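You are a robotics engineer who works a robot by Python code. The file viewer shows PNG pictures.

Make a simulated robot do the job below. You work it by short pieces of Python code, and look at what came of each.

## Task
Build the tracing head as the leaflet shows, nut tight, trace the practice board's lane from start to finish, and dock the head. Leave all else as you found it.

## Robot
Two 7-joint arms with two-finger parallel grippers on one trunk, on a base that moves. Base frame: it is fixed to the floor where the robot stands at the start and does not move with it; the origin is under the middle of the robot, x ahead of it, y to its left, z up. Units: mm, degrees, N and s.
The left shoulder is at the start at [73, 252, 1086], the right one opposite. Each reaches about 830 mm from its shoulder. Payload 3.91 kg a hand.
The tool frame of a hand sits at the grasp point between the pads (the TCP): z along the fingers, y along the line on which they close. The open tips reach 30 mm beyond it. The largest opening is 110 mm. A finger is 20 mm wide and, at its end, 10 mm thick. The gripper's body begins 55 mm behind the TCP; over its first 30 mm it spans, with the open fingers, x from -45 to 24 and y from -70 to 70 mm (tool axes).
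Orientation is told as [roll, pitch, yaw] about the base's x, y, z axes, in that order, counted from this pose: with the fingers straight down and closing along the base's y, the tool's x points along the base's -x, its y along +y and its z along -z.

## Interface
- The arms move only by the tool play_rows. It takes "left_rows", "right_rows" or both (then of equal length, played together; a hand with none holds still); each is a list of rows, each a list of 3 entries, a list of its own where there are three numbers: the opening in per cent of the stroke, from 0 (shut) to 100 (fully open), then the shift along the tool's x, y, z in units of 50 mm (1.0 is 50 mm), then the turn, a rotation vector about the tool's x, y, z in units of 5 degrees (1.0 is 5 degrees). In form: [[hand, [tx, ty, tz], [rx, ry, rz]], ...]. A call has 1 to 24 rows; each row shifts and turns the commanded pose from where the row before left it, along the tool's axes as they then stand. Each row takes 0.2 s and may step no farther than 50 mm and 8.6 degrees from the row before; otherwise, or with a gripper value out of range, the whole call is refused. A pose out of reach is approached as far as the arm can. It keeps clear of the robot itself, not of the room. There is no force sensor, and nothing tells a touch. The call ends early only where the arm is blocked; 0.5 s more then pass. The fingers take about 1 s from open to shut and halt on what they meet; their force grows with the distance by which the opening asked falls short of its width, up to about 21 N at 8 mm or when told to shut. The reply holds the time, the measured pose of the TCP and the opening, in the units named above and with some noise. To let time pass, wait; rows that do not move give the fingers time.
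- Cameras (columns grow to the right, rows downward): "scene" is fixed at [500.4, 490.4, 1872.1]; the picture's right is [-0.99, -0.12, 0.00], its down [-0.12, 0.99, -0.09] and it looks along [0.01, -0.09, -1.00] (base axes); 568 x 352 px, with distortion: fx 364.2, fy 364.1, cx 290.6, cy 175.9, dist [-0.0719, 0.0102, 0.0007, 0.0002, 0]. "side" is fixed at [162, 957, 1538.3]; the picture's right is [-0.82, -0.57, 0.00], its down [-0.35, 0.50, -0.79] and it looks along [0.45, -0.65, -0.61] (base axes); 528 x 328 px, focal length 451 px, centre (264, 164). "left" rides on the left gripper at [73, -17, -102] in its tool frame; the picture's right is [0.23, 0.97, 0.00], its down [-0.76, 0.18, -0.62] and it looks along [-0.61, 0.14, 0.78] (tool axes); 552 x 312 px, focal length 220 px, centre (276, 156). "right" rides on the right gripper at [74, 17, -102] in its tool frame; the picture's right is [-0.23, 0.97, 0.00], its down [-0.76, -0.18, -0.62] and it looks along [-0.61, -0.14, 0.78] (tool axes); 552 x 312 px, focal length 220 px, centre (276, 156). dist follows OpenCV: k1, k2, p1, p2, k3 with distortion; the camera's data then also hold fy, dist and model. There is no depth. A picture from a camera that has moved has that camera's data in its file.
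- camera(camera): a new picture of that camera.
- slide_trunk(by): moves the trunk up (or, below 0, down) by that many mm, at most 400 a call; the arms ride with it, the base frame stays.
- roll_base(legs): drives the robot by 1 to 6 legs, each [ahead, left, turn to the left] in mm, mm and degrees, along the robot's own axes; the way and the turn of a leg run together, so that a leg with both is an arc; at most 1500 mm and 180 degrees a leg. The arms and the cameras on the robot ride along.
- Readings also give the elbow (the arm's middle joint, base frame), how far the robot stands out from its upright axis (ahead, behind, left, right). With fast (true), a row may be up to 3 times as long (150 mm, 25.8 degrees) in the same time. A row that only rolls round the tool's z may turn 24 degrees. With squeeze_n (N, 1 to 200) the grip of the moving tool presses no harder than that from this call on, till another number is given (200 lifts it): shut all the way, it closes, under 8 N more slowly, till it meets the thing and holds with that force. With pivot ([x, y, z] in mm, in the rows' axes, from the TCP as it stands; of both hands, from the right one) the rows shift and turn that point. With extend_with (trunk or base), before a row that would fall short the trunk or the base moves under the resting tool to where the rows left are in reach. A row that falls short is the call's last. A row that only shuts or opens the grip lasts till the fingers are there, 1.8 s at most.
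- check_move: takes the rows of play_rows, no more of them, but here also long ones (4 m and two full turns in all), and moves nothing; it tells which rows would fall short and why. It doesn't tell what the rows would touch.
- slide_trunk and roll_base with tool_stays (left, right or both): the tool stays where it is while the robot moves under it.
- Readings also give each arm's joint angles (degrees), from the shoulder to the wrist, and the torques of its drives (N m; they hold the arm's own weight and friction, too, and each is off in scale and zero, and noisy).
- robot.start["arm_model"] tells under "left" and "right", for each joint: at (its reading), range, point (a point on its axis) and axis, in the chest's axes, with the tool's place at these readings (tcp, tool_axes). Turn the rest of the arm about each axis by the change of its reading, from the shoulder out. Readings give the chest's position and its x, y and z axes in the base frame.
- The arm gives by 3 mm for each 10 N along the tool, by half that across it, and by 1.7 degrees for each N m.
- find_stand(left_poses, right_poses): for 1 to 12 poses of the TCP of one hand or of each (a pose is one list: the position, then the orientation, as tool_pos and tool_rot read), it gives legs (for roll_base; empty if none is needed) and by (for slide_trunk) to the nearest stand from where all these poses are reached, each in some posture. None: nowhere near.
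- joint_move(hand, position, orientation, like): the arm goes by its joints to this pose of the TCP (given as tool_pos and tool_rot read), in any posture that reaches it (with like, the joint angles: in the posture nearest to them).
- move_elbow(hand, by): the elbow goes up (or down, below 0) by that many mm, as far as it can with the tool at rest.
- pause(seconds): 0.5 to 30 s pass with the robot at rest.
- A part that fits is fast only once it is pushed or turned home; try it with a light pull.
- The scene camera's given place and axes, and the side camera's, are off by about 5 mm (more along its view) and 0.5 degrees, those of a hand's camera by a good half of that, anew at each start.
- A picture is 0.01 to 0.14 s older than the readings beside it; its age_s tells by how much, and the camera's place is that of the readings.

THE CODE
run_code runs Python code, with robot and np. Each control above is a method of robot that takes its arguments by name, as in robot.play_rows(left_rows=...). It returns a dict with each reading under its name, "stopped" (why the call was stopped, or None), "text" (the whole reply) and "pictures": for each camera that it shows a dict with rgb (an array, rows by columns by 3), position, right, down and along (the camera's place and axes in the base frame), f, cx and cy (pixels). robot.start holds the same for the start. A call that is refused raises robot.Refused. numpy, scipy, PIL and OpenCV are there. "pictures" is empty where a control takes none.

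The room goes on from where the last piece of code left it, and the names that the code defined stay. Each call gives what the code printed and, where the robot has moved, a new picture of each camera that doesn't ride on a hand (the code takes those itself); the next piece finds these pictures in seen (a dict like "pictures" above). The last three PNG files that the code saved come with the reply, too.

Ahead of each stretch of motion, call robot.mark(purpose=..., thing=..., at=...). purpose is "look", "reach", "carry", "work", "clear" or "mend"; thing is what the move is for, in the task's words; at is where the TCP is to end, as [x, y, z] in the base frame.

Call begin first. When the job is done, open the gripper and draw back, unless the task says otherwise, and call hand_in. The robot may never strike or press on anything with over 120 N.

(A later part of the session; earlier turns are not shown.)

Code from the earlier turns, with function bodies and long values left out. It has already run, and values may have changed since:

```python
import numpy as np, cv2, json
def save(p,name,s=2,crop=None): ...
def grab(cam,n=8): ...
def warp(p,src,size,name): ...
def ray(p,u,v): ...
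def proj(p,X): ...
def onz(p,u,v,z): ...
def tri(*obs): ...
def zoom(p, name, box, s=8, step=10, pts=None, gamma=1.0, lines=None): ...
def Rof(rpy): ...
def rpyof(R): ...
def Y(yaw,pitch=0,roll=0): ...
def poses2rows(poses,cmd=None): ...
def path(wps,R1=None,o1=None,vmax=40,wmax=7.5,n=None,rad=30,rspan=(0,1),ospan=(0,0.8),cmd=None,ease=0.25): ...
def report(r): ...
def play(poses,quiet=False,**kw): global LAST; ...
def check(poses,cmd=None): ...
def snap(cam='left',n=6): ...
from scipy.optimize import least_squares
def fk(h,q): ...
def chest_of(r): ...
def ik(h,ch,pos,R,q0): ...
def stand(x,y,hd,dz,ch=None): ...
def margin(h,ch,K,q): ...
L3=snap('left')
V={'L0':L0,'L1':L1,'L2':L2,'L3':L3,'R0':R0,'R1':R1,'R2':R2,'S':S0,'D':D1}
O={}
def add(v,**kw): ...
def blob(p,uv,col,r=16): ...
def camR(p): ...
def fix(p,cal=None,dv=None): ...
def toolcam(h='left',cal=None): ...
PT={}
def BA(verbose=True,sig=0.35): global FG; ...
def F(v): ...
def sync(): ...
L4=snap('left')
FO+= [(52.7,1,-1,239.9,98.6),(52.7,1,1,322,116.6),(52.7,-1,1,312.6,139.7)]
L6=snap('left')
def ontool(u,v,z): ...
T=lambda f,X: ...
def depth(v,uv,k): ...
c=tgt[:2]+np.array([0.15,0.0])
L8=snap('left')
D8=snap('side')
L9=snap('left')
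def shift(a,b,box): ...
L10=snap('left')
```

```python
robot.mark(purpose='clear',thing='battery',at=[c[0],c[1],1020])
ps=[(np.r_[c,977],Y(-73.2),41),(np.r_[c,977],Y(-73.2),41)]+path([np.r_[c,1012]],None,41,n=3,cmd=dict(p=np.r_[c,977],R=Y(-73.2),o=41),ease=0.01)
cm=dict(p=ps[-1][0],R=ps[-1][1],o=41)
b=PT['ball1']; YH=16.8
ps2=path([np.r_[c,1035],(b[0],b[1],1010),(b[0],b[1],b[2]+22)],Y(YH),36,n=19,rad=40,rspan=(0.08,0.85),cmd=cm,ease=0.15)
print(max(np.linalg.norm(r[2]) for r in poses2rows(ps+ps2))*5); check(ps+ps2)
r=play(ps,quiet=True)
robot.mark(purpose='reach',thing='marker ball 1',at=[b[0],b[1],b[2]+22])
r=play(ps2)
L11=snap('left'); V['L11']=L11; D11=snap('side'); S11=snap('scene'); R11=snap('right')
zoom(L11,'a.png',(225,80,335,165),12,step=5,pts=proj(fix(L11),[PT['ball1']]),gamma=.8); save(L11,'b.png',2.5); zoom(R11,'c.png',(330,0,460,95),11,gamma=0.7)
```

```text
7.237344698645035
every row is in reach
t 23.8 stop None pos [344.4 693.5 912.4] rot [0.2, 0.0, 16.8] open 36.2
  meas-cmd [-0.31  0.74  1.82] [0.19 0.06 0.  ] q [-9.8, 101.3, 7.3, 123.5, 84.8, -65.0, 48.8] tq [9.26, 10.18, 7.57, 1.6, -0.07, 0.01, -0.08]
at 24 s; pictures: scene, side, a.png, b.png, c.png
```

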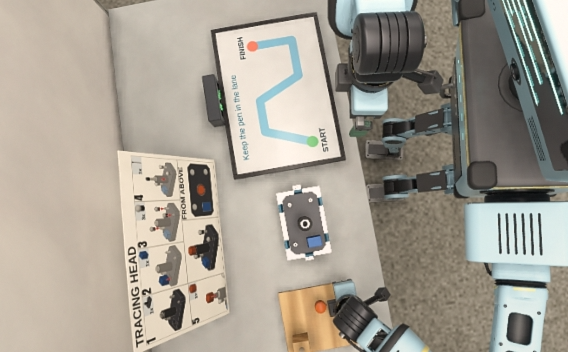

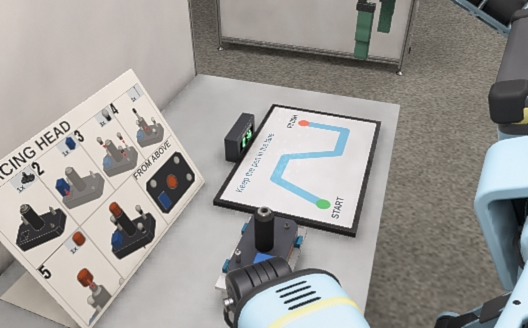

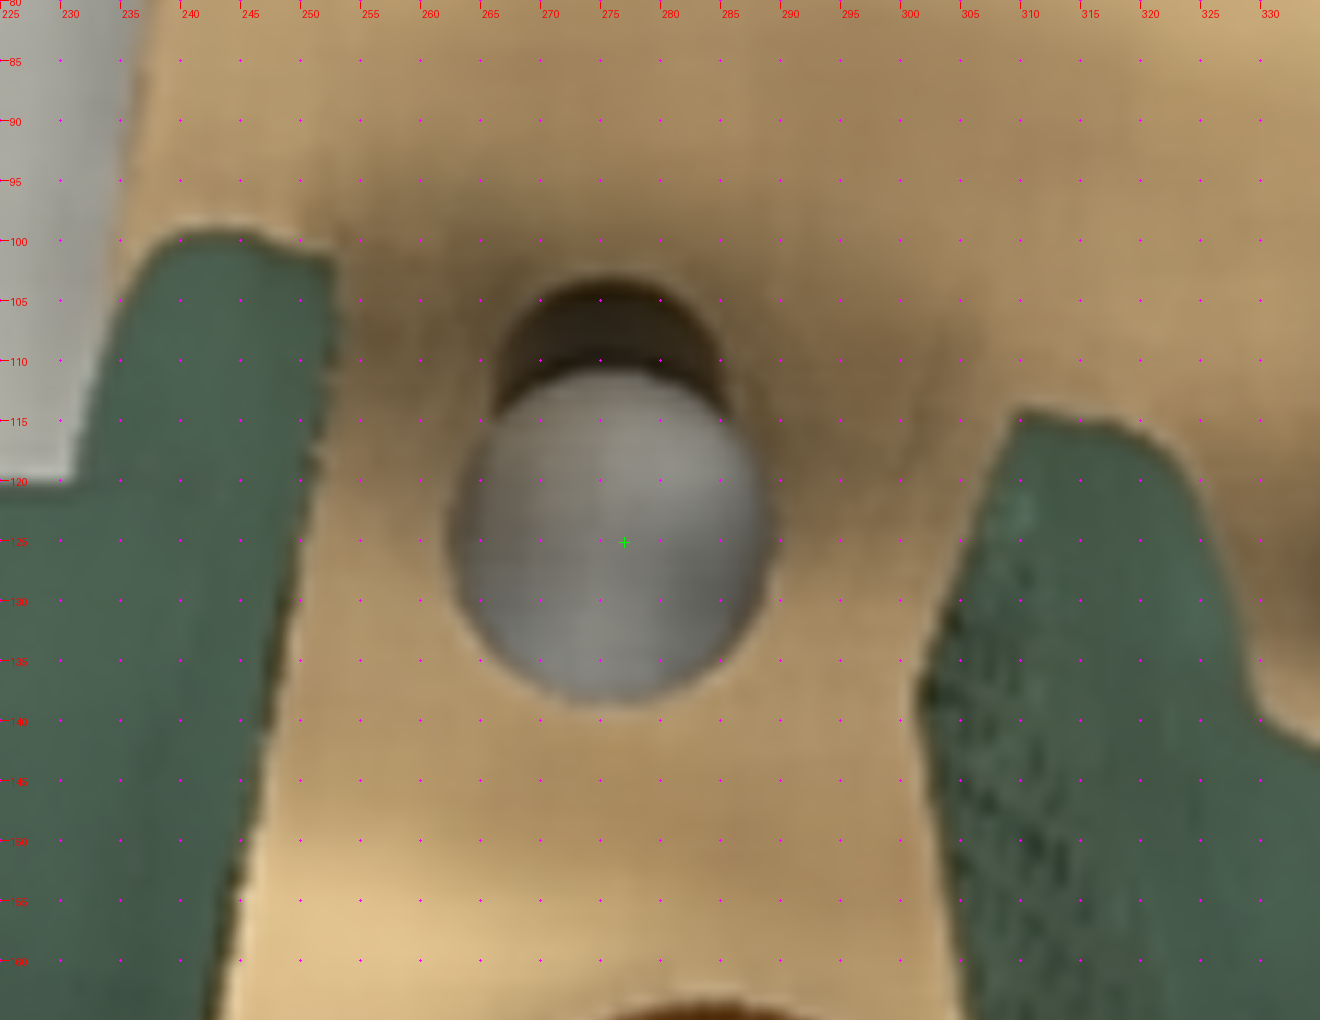

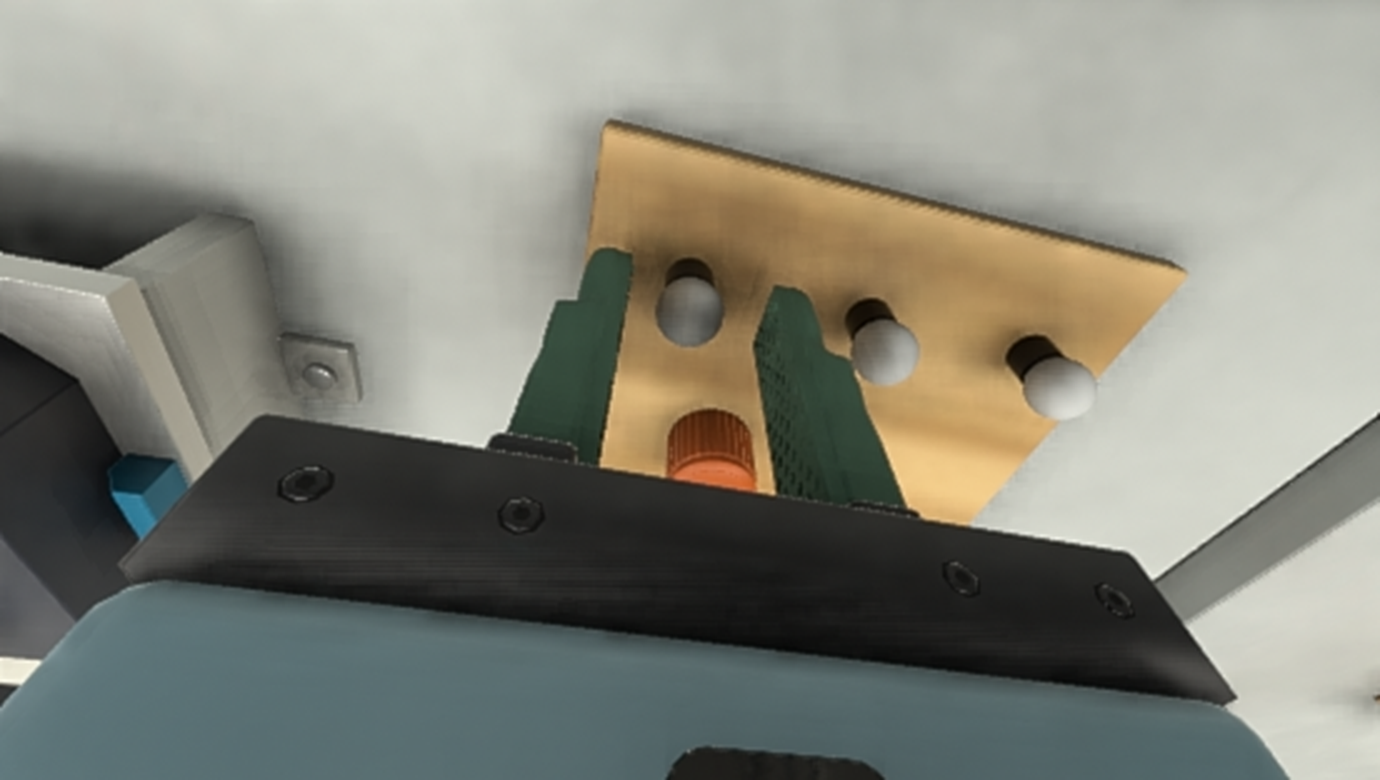

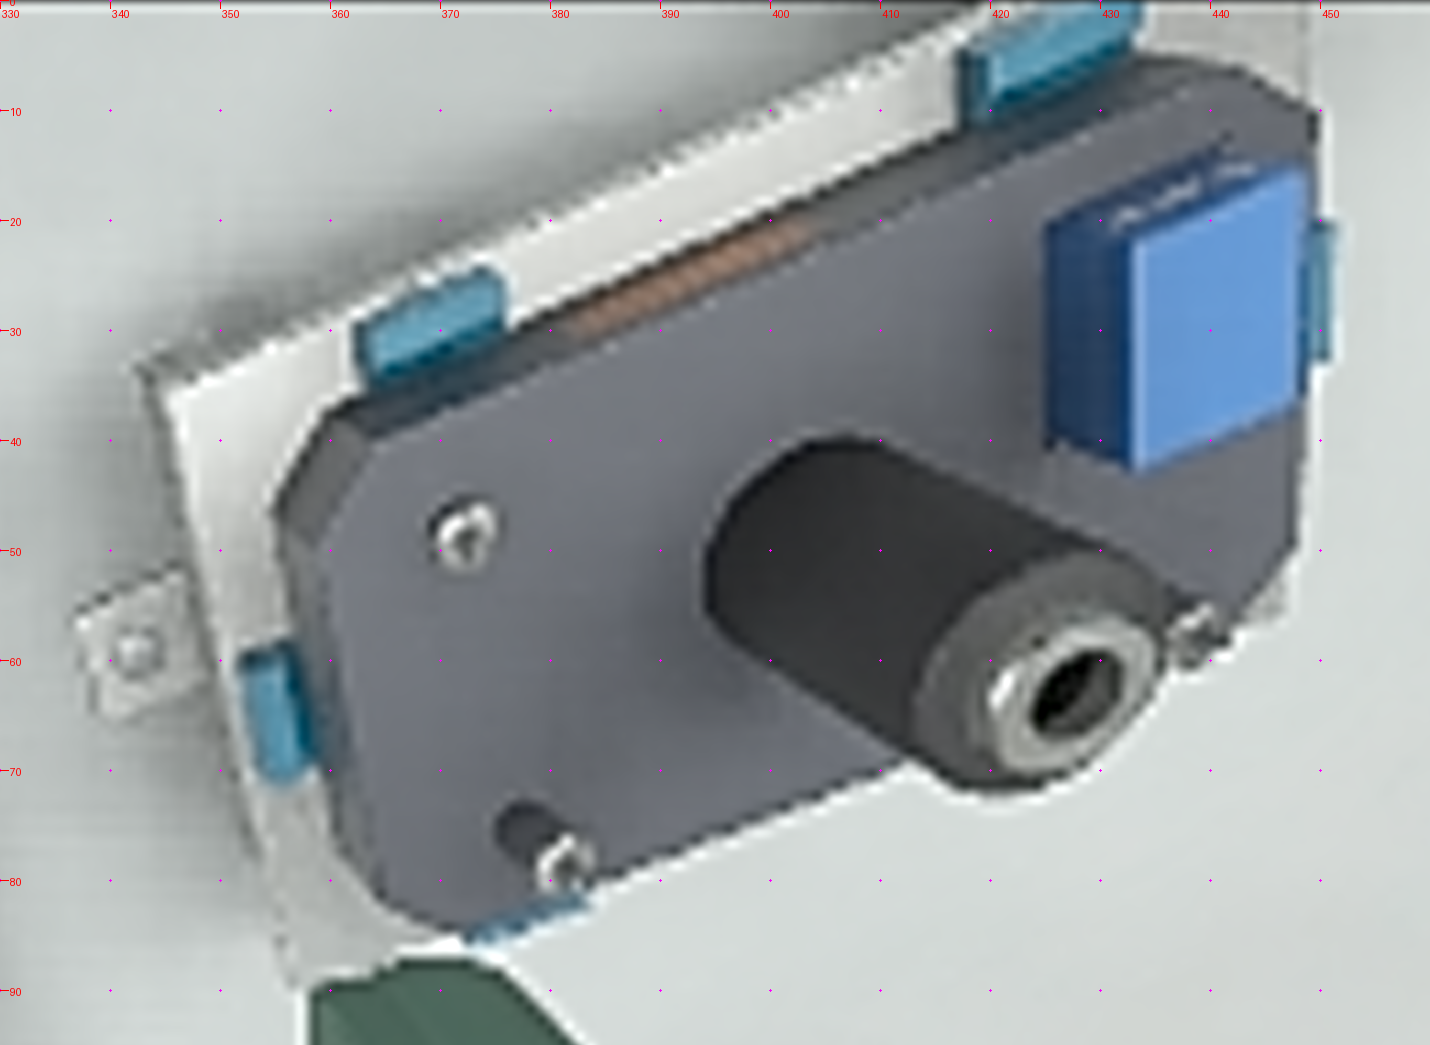

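```python
from scipy.ndimage import map_coordinates, gaussian_filter
def edges(p,P2,N2,rng=2.5,sign=0):
    a=p['rgb']; s=np.arange(-rng-1,rng+1.01,0.125)
    X=P2[:,None,:]+s[None,:,None]*N2[:,None,:]
    I=np.stack([map_coordinates(a[...,k],[X[...,1]-.5,X[...,0]-.5],order=3,mode='nearest') for k in range(3)],-1)
    G=I[:,8:]-I[:,:-8]; ss=s[4:-4]
    g=np.linalg.norm(G,axis=2) if sign==0 else sign*G.mean(2)
    g=g*np.exp(-0.5*(ss/(rng*1.2))**2)
    i=g.argmax(1); return P2+ss[i][:,None]*N2, g.max(1)
def sph_contour(p,C,r,n=72):
    d=C-p['position']; L=np.linalg.norm(d); d=d/L; e1=np.cross(p['down'],d); e1/=np.linalg.norm(e1); e2=np.cross(d,e1)
    t=np.linspace(0,2*np.pi,n,endpoint=False); rr=r*np.sqrt(1-(r/L)**2); cc=C-d*r*r/L
    return cc+rr*(np.cos(t)[:,None]*e1+np.sin(t)[:,None]*e2)
def circ(C,r,n=72,ax=None):
    t=np.linspace(0,2*np.pi,n,endpoint=False); return np.array(C)+r*np.c_[np.cos(t),np.sin(t),0*t]
def normals(P2):
    T=np.roll(P2,-1,0)-np.roll(P2,1,0); N=np.c_[T[:,1],-T[:,0]]; N/=np.linalg.norm(N,axis=1)[:,None]
    return N*np.sign(np.sum(N*(P2-P2.mean(0))))
def fitc(p,fn,x0,mask=None,rngs=(3,1.5,1.2),sign=0,prior=None,gmin=8):
    x=np.array(x0,float)
    for rng in rngs:
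        P2=proj(p,fn(x)); N=normals(P2); E,g=edges(p,P2,N,rng,sign); m=g>gmin
        if mask is not None: m&=mask(P2,N)
        w=np.sqrt(np.minimum(g[m],40)/40)
        def f(y):
            r=np.sum((proj(p,fn(y))[m]-E[m])*N[m],1)*w/0.25
            return r if prior is None else np.r_[r,prior(y)]
        s=least_squares(f,x,loss='cauchy'); x=s.x
    return x,E[m],np.median(np.abs(s.fun))*0.25
def fitball(p,C0,mask=None,rngs=(3,1.5,1.2)):
    x,E,e=fitc(p,lambda y:sph_contour(p,np.r_[y[:2],C0[2]],y[2]),[C0[0],C0[1],9.],mask,rngs)
    C=np.r_[x[:2],C0[2]]; return C,x[2],tuple(proj(p,C)[0]),E,e
EE=[]
for v,ks in(('L11',('ball1','ball2','ball3')),('L4',('ball3',)),('L3',('ball3',)),('L0',('ball1','ball2','ball3')),('L1',('ball1','ball2','ball3')),('L2',('ball1','ball2','ball3'))):
    for k in ks:
        C,rr,uv,E,e=fitball(F(v),PT[k],rngs=(2,1.2,1.0)); print(v,k,C.round(2),round(rr,2),np.round(uv,2),O.get((v,k)),round(e,2)); O[(v,k)]=uv
        if v=='L11': EE+=list(E)
zoom(L11,'a.png',(230,40,485,180),6,pts=EE,gamma=.8)
zoom(L11,'b.png',(0,70,160,230),8,gamma=1)
FO+=[(36.2,1,-1,252.9,101.6),(36.2,1,1,309.6,114),(36.2,-1,1,301.3,137)]
```

```text
L11 ball1 [345.07 692.06 888.58] 8.97 [275.87 125.13] None 0.11
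L11 ball2 [329.39 745.12 888.32] 9.07 [353.68 141.09] None 0.1
L11 ball3 [313.49 797.56 888.77] 9.02 [423.55 155.46] None 0.04
L4 ball3 [313.75 798.1  888.77] 8.85 [360.22  44.86] (361, 43.9) 0.13
L3 ball3 [313.37 798.25 888.77] 8.32 [321.91  23.51] (321.9, 23.2) 0.13
L0 ball1 [344.98 692.46 888.58] 8.84 [434.46  71.41] (434.8, 71.2) 0.12
L0 ball2 [329.21 745.5  888.32] 8.86 [473.74  69.18] (474, 68.8) 0.12
L0 ball3 [313.3  797.82 888.77] 8.87 [513.52  66.87] (513.8, 66.8) 0.13
L1 ball1 [345.54 692.39 888.58] 8.51 [403.46  53.98] (403.9, 53.3) 0.14
L1 ball2 [329.65 745.57 888.32] 8.51 [435.08  52.07] (435.6, 51.7) 0.15
L1 ball3 [313.52 797.99 888.77] 8.73 [467.01  49.99] (467.3, 49.7) 0.14
code27:13: RuntimeWarning: invalid value encountered in sqrt
  t=np.linspace(0,2*np.pi,n,endpoint=False); rr=r*np.sqrt(1-(r/L)**2); cc=C-d*r*r/L
L2 ball1 [345.08 692.68 888.58] 7.43 [258.86  11.57] (258.8, 11.6) 0.03
L2 ball2 [329.13 745.67 888.32] 7.62 [292.94  13.73] (292.9, 13.6) 0.1
L2 ball3 [313.31 798.07 888.77] 7.83 [326.34  15.86] (326.5, 15.6) 0.12
at 24 s; pictures: a.png, b.png
```

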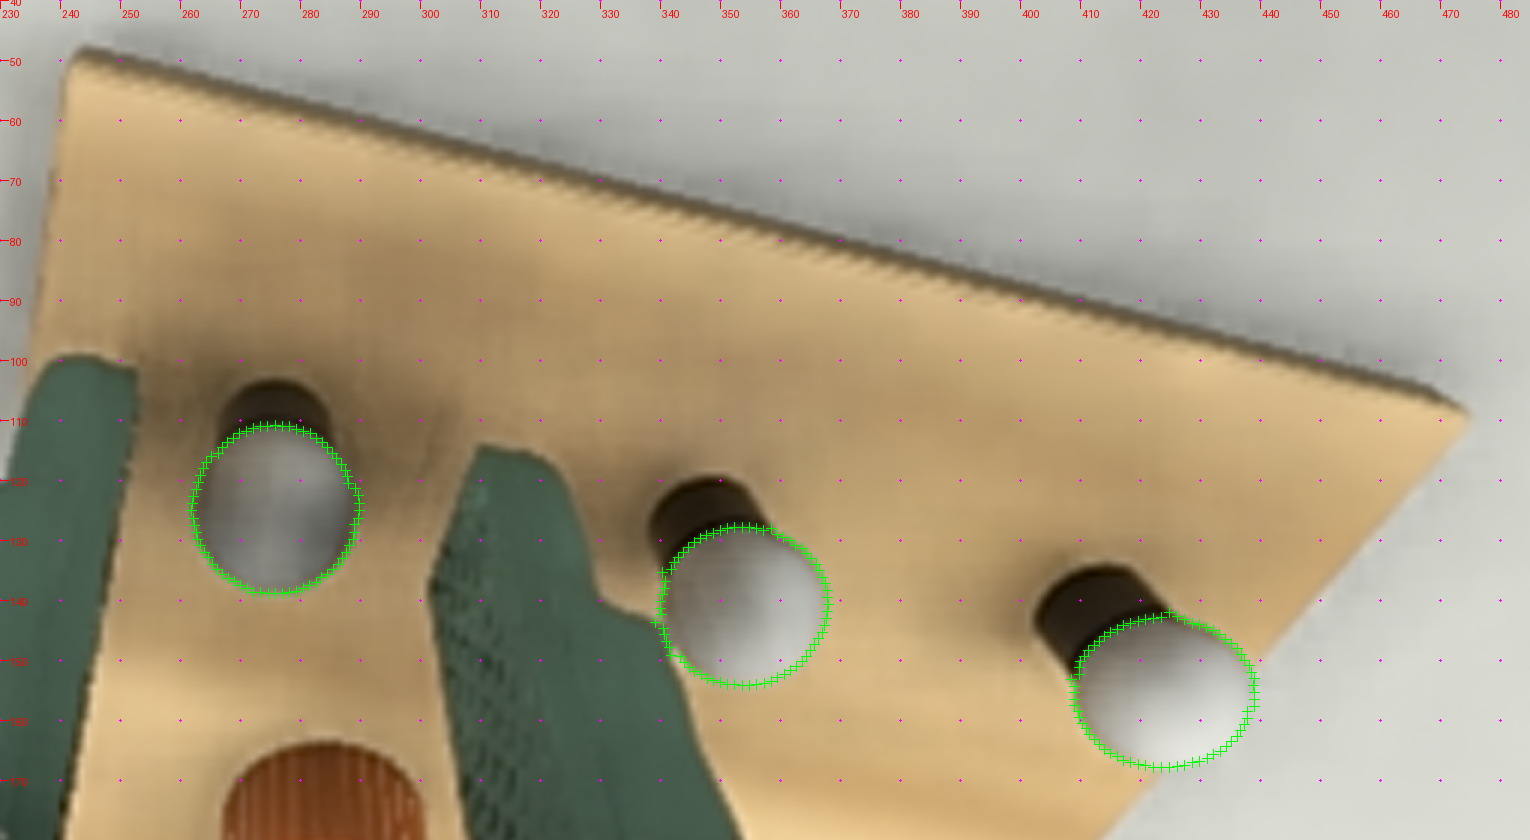

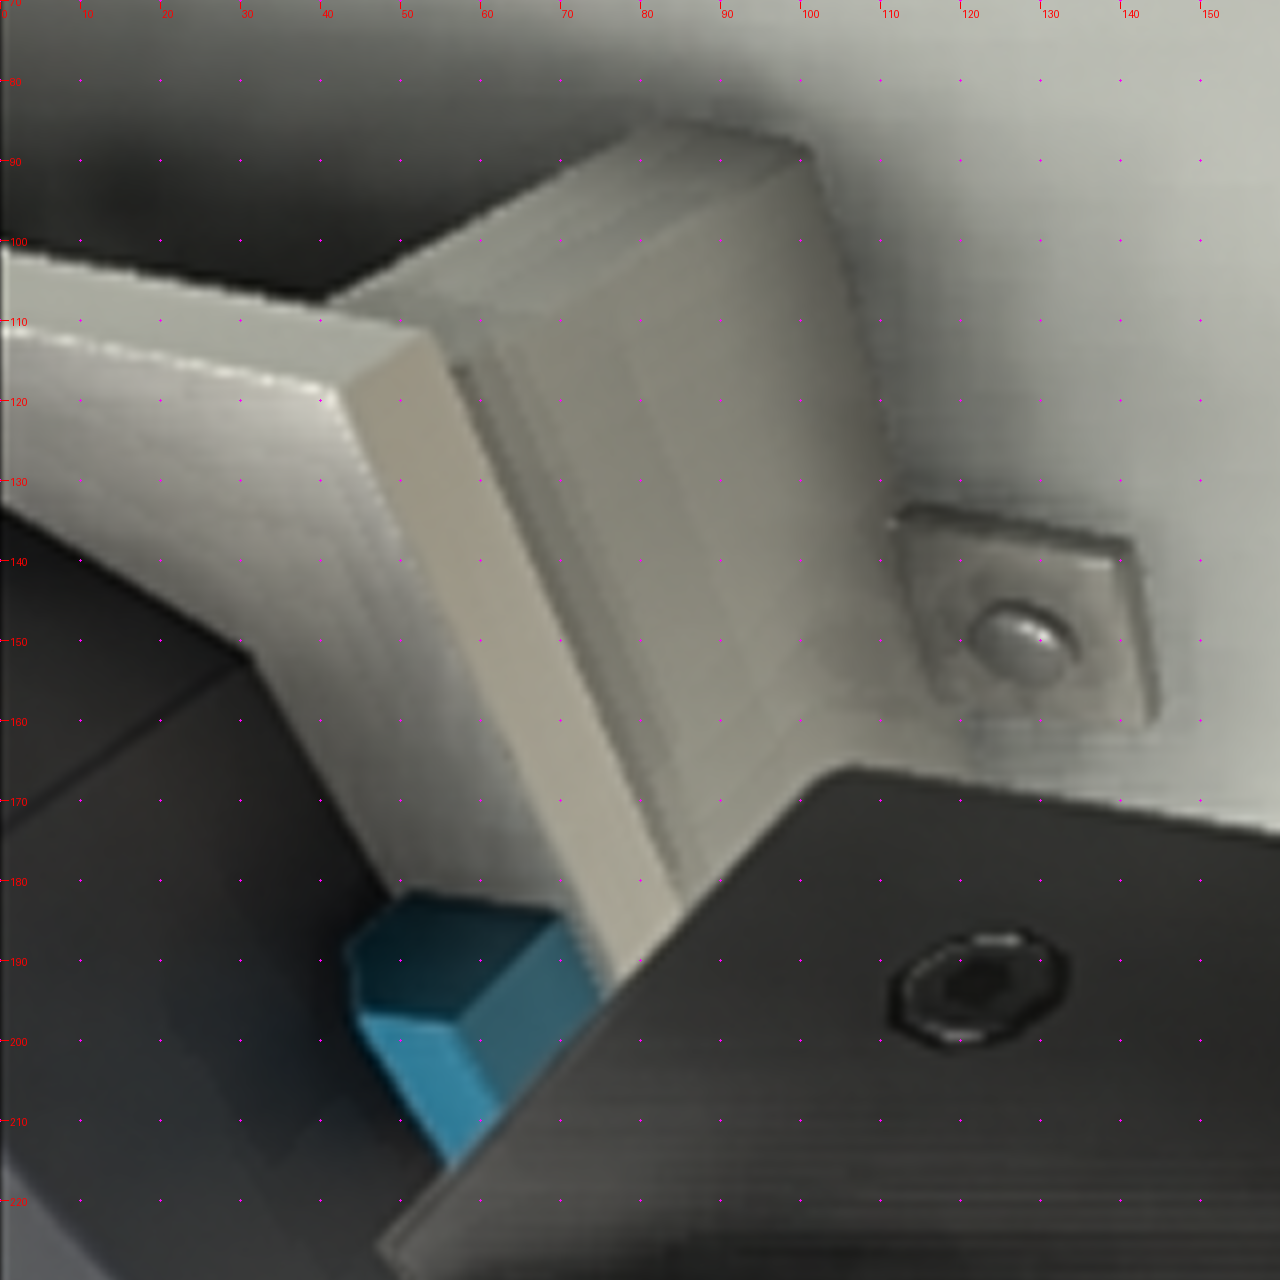

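```python
add('L11',dk2=(42.2,118.5),tray1=(241,51),tray2=(475,109))
BA()
f=F('L11'); print('ball in tool',T(f,PT['ball1']))
for k in('ball1','ball2','ball3'):
    x,E,e=fitc(f,lambda y:circ([PT[k][0],PT[k][1],y[0]],y[1]),[871,7.],mask=lambda P,N:(N@np.array({'ball1':[0,-1],'ball2':[-.4,-.9],'ball3':[-.65,-.75]}[k]))>0.15); print(k,'socket foot z,r',x.round(2),e)
b=PT['ball1']; tp=np.array([b[0],b[1],b[2]+22])
r=play([(tp,Y(YH),26),(tp,Y(YH),0)])
L12=snap('left'); zoom(L12,'a.png',(225,80,335,165),12,step=5,gamma=.7)
```

```text
left [-4.01  0.59  1.17  0.1   0.03 -0.14] +- [0.38 0.24 1.   0.07 0.09 0.07]
right [-0.63  0.74 -1.28 -0.04 -0.    0.39] +- [1.59 1.64 1.52 0.17 0.18 0.14]
scene [-3.96  1.61 -2.53 -0.39 -0.43 -0.16] +- [3.52 2.43 1.56 0.14 0.21 0.09]
side [ 0.63  2.67 -2.41 -0.46  0.1  -0.17] +- [2.34 1.69 2.98 0.16 0.2  0.11]
finger [ 9.52  1.02 29.99] rms 0.61
L0 [ 0.22  0.02  0.36  0.01 -0.06 -0.04]
L1 [-0.3  -0.66 -0.42 -0.11  0.21  0.01]
L2 [ 0.31  0.26 -0.11  0.08 -0.06  0.05]
L3 [-0.23 -0.54 -0.14 -0.01  0.01 -0.01]
R0 [ 0.08  0.09  0.15  0.05 -0.05 -0.  ]
R1 [-0.15 -0.13 -0.13 -0.06  0.08 -0.  ]
R2 [ 0.06  0.05 -0.    0.01 -0.01 -0.01]
L4 [-0.12  0.08  0.2  -0.    0.    0.  ]
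L6 [ 0.2   0.11  0.2   0.01 -0.01 -0.01]
L11 [-0.06  0.33 -0.11  0.    0.01  0.01]
ball1 [345.4 692.6 887.9] [0.4 0.4 1.2]
ball2 [329.5 745.6 887.9] [0.4 0.6 1.3]
ball3 [313.7 798.3 888.1] [0.3 0.4 1.2]
bat1 [375.  776.2 908. ] [0.4 0.4 1.2]
bat2 [359.8 805.6 908.2] [0.4 0.5 1.3]
bat3 [379.9 815.7 909.2] [0.5 0.5 1.3]
bat4 [394.9 786.3 909.2] [0.5 0.4 1.2]
batb1 [374.3 775.7 872.2] [0.5 0.4 1.4]
batb2 [359.8 805.3 870.4] [0.4 0.5 1.4]
bd1 [382.1 322.6 873.4] [0.7 0.9 2.1]
bd2 [661.1 404.7 870.3] [1.  0.7 1.7]
bd3 [782.    1.  871.1] [2.1 2.6 3.4]
bd4 [501.8 -80.  874.9] [1.5 1.8 3.3]
bore [ 466.3  514.6 1026.5] [0.5 0.3 1.1]
dk1 [436.4 413.7 915. ] [0.6 0.5 1.4]
dk2 [385.9 581.9 915.6] [0.3 0.3 1.1]
dk3 [495.9 615.4 915.1] [0.8 0.4 1.7]
finish [668.3  30.1 871.1] [1.3 1.2 1.8]
hold1 [421.7 804.4 933.5] [0.5 0.5 1.2]
hold2 [459.1 815.3 933.8] [0.6 0.5 1.2]
hold3 [410.4 842.4 933.2] [0.6 0.7 1.3]
holdb1 [421.6 804.2 870.3] [0.6 0.5 1.3]
holdb3 [410.  841.9 870.2] [0.6 0.7 1.5]
nut [395.3 729.7 893.8] [0.4 0.3 1.2]
pentop [ 434.5  828.2 1044.2] [0.7 0.9 1.5]
pk1 [423.3 540.1 942.9] [0.5 0.4 1.3]
pk2 [415.6 563.6 943.7] [0.3 0.3 1.2]
pk3 [449.1 573.7 943.2] [0.4 0.3 1.2]
pk4 [456.  549.9 943.1] [0.5 0.4 1.2]
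postA [456.4 455.9 948.8] [0.5 0.4 1.2]
postB [507.  474.4 964.7] [0.8 0.5 1.6]
postC [481.9 569.3 965. ] [0.4 0.3 1.2]
start [465.2 288.9 870.7] [0.6 0.6 1.4]
tray1 [320.5 654.  869.2] [0.4 0.3 1.4]
tray2 [272.1 816.6 868.1] [0.4 1.4 1.7]
tray4 [511.6 711.2 867.8] [0.9 0.4 1.4]
resid D dk2 [-0.4 -1. ]
ball in tool [-0.62972482 -1.55718984 24.37040912]
ball1 socket foot z,r [869.39   6.83] 0.05614483014802347
ball2 socket foot z,r [869.43   6.74] 0.06970267690563609
ball3 socket foot z,r [869.84   6.78] 0.045438984193244734
t 24.9 stop None pos [345.4 692.3 909.5] rot [0.2, 0.0, 16.8] open 16.6
  meas-cmd [ 0.02 -0.33 -0.41] [0.19 0.06 0.  ] q [-11.1, 102.1, 8.0, 123.4, 84.9, -64.1, 49.2] tq [9.11, 10.43, 7.59, 1.48, 0.02, 0.01, -0.08]
at 25 s; pictures: scene, side, a.png
```

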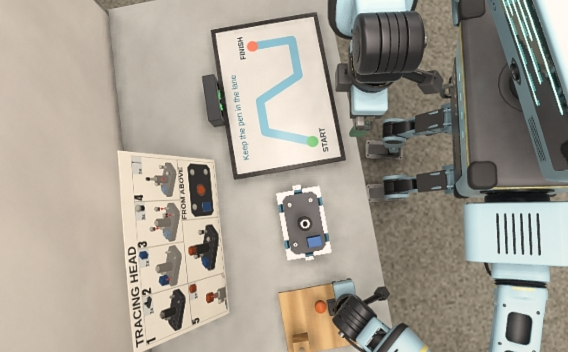

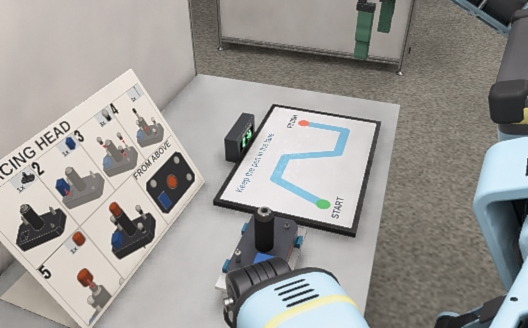

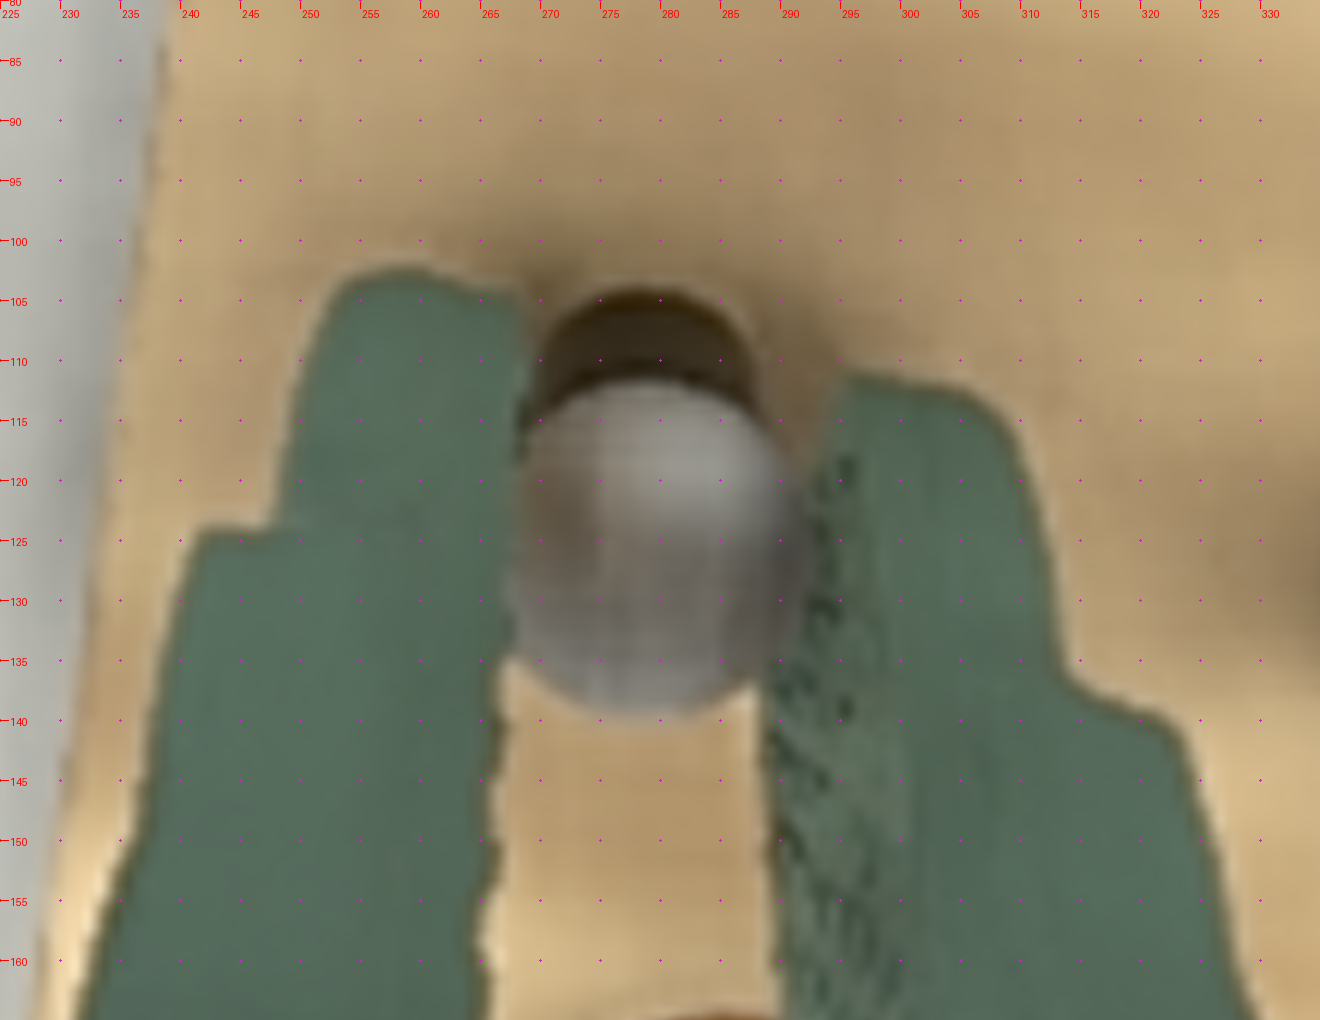

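```python
pc=PT['postC']+[-0.3,-0.7,0]
ps=path([(tp[0],tp[1],1000),(pc[0]-30,pc[1]+27,1060),(pc[0],pc[1],1050),(pc[0],pc[1],1035)],None,0,vmax=30,rad=50)
check(ps)
robot.mark(purpose='carry',thing='marker ball 1',at=[pc[0],pc[1],1005])
r=play(ps)
L13=snap('left'); zoom(L13,'a.png',(245,80,315,150),16,step=5,gamma=.7,pts=proj(fix(L13),[PT['postC']])); save(L13,'b.png',2.5)
D13=snap('side'); zoom(D13,'c.png',(200,195,320,328),9,gamma=0.7)
```

```text
every row is in reach
t 27.9 stop None pos [ 483.6  567.9 1035.3] rot [0.1, -0.2, 16.7] open 16.6
  meas-cmd [ 2.03 -0.65  0.3 ] [ 0.15 -0.16 -0.1 ] q [-26.0, 135.9, 38.0, 109.0, 114.1, -64.7, 55.8] tq [15.62, 3.77, 7.42, -1.37, -0.03, 0.06, -0.06]
at 28 s; pictures: scene, side, a.png, b.png, c.png
```

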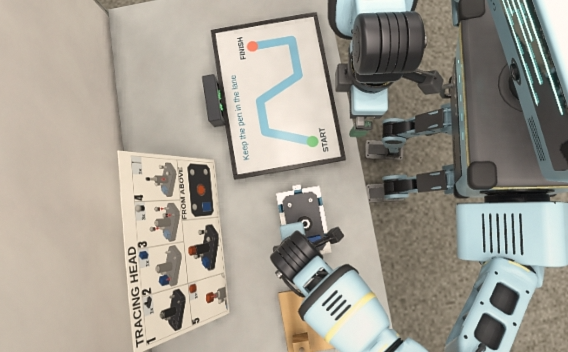

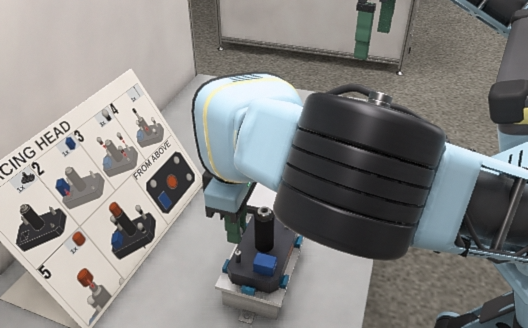

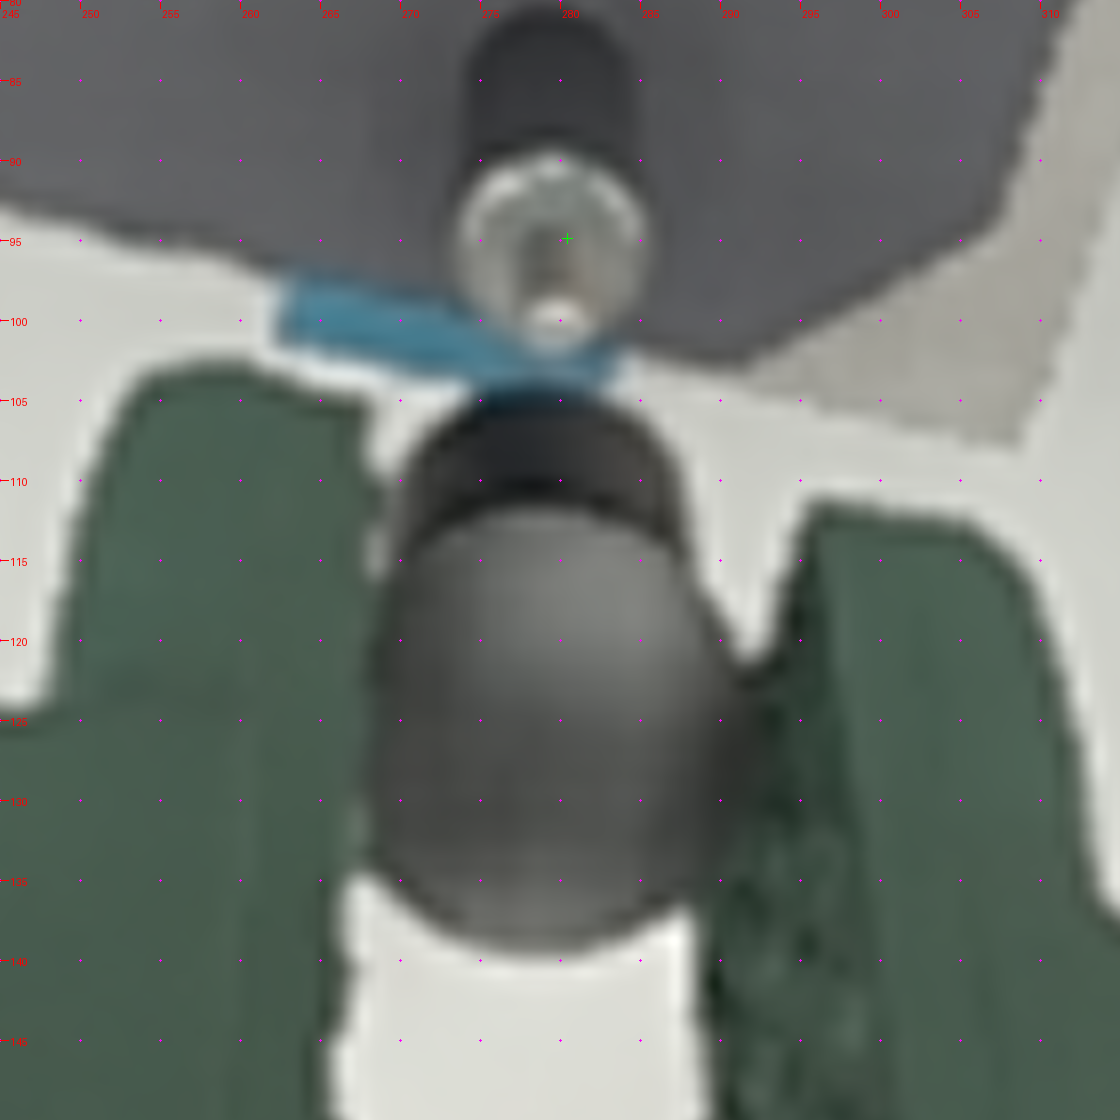

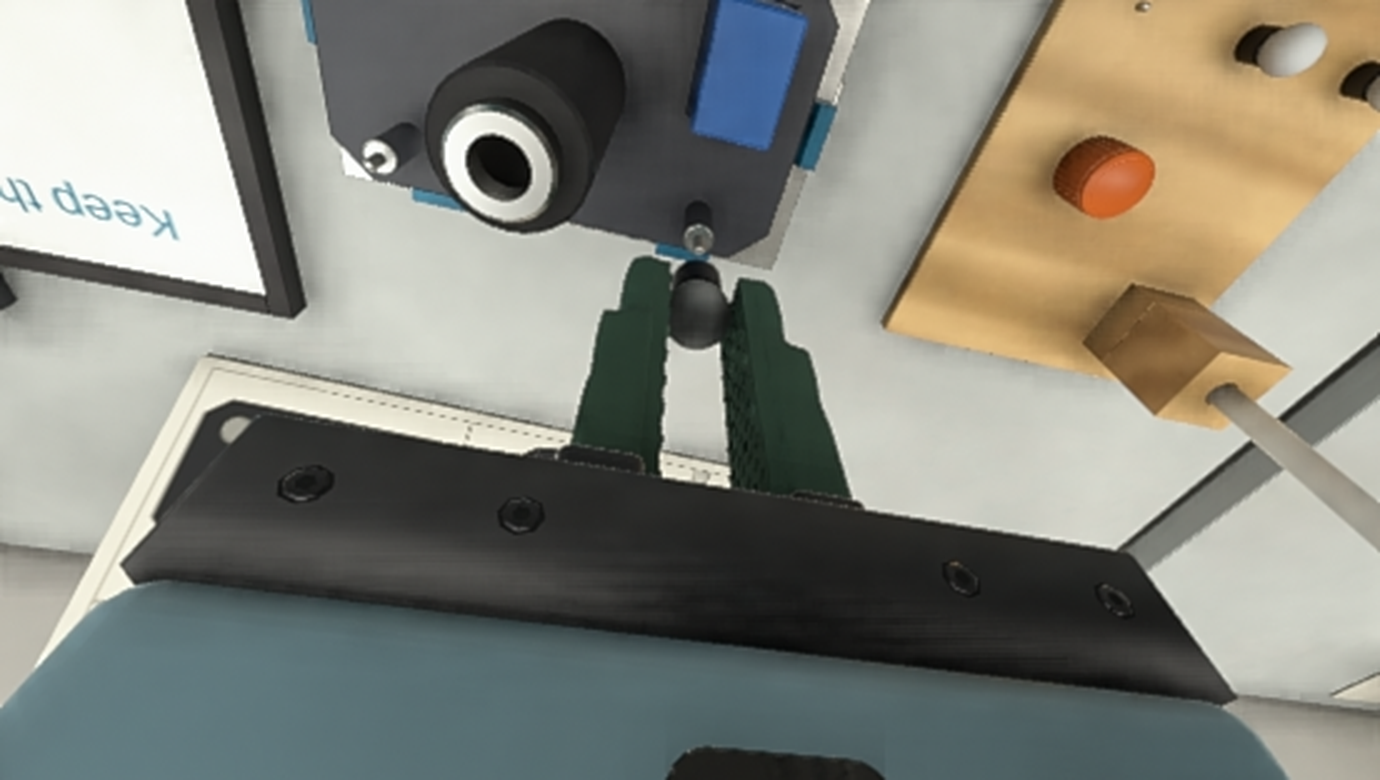

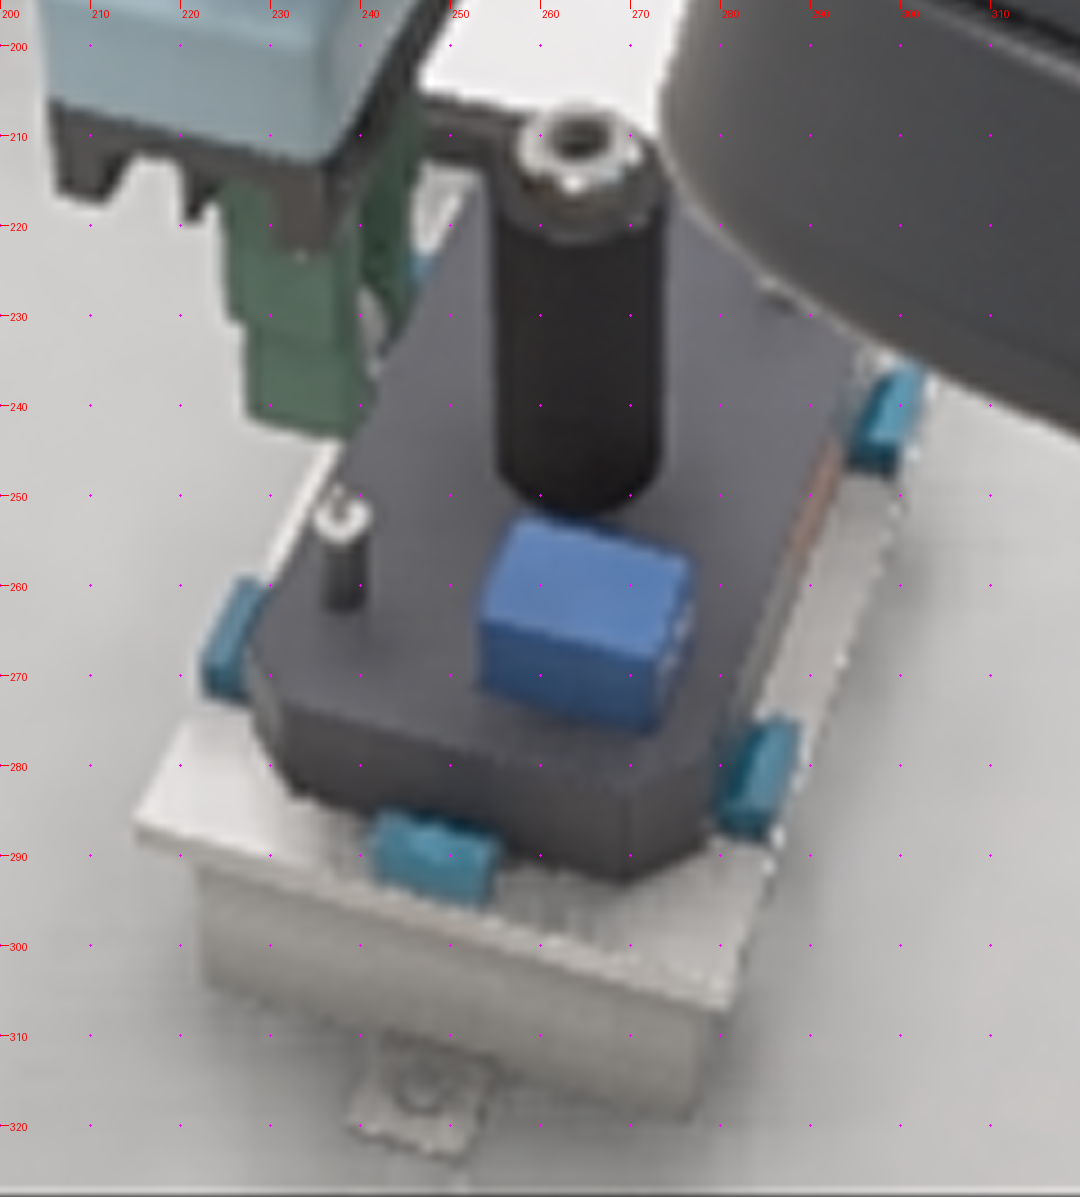

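```python
for n_,p in(('L3',L3),('L4',L4),('L6',L6),('L11',L11),('L12',L12),('L13',L13)):
    print(n_,(p['tR'].T@(p['position']-p['tp'])).round(2),p['age_s'])
q=snap('left'); print(q['position'],L13['position'],shift(L13,q,(270,80,290,102)))
def toolview(p):
    t=toolcam(); t['rgb']=p['rgb']; return t
def heldball(p,z=21.6):
    t=toolview(p)
    x,E1,e=fitc(t,lambda y:sph_contour(t,np.r_[y,z],9.),[0,0],mask=lambda P,N:np.abs(N[:,1])>0.72)
    y,E2,e2=fitc(t,lambda y:circ(np.r_[y,z+18.5],6.8),x,mask=lambda P,N:N[:,1]<-0.15)
    print('ball',x.round(2),round(e,2),'socket',y.round(2),round(e2,2)); return x,y,list(E1)+list(E2)
def fitdisc(f,X,r,mask=None,rngs=(2.5,1.2,1.0),sign=0):
    x,E,e=fitc(f,lambda y:circ([y[0],y[1],X[2]],y[2]),[X[0],X[1],r],mask,rngs,sign); return np.r_[x[:2],X[2]],x[2],list(E),e
heldball(L12); bx,sx,E=heldball(L13)
V['L13']=L13; f=F('L13')
XC,rr,E2,e=fitdisc(f,PT['postC']+[0,-.7,0],5,sign=-1); print('C',XC.round(2),rr,e,T(f,XC))
XB,rr,E3,e=fitdisc(f,PT['postB']+[0,-.7,0],5,sign=-1); print('B',XB.round(2),rr,e)
XO,rr,E4,e=fitdisc(f,PT['bore']+[0,-.7,0],6,sign=1); print('bore',XO.round(2),rr,e)
XO2,rr,E5,e=fitdisc(f,PT['bore']+[0,-.7,0],11,sign=-1); print('collar',XO2.round(2),rr,e)
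o,d=ray(f,279.6,100.2); t=(XC[:2]-o[:2])@d[:2]/(d[:2]@d[:2]); print('pin tip',o+t*d)
zoom(L13,'a.png',(135,20,320,145),8,gamma=.7,pts=E+E2+E3+E4+E5)
zoom(L13,'b.png',(345,0,525,180),8,gamma=.9,pts=proj(f,[PT[k] for k in('tray4','hold1','hold2','hold3','holdb1','nut','ball2')]))
```

```text
L3 [  75.89  -19.09 -103.13] 0.114
L4 [  74.09  -18.64 -101.83] 0.098
L6 [  72.37  -16.5  -102.43] 0.099
L11 [  74.17  -17.99 -101.76] 0.101
L12 [  74.05  -18.65 -101.97] 0.102
L13 [  76.32  -19.1  -102.3 ] 0.102
[ 415.7  527.4 1137.3] [ 415.7  527.4 1137.3] (array([0., 0.]), 1.0)
ball [0.73 0.07] 0.13 socket [0.52 0.17] 0.07
ball [ 0.76 -0.08] 0.12 socket [0.5  0.25] 0.07
C [482.81 568.88 965.03] 4.883255742003514 0.09117684864555617 [ 0.6810751   1.08784417 70.26675574]
B [508.52 473.72 964.65] 4.620695932145136 0.0983071769499842
bore [ 467.52  514.15 1026.47] 6.228776125313433 0.041495214894518836
collar [ 466.92  514.35 1026.47] 10.905496760647125 0.12020914750905809
pin tip [482.81243708 568.87431482 973.72927746]
at 28 s; pictures: a.png, b.png
```

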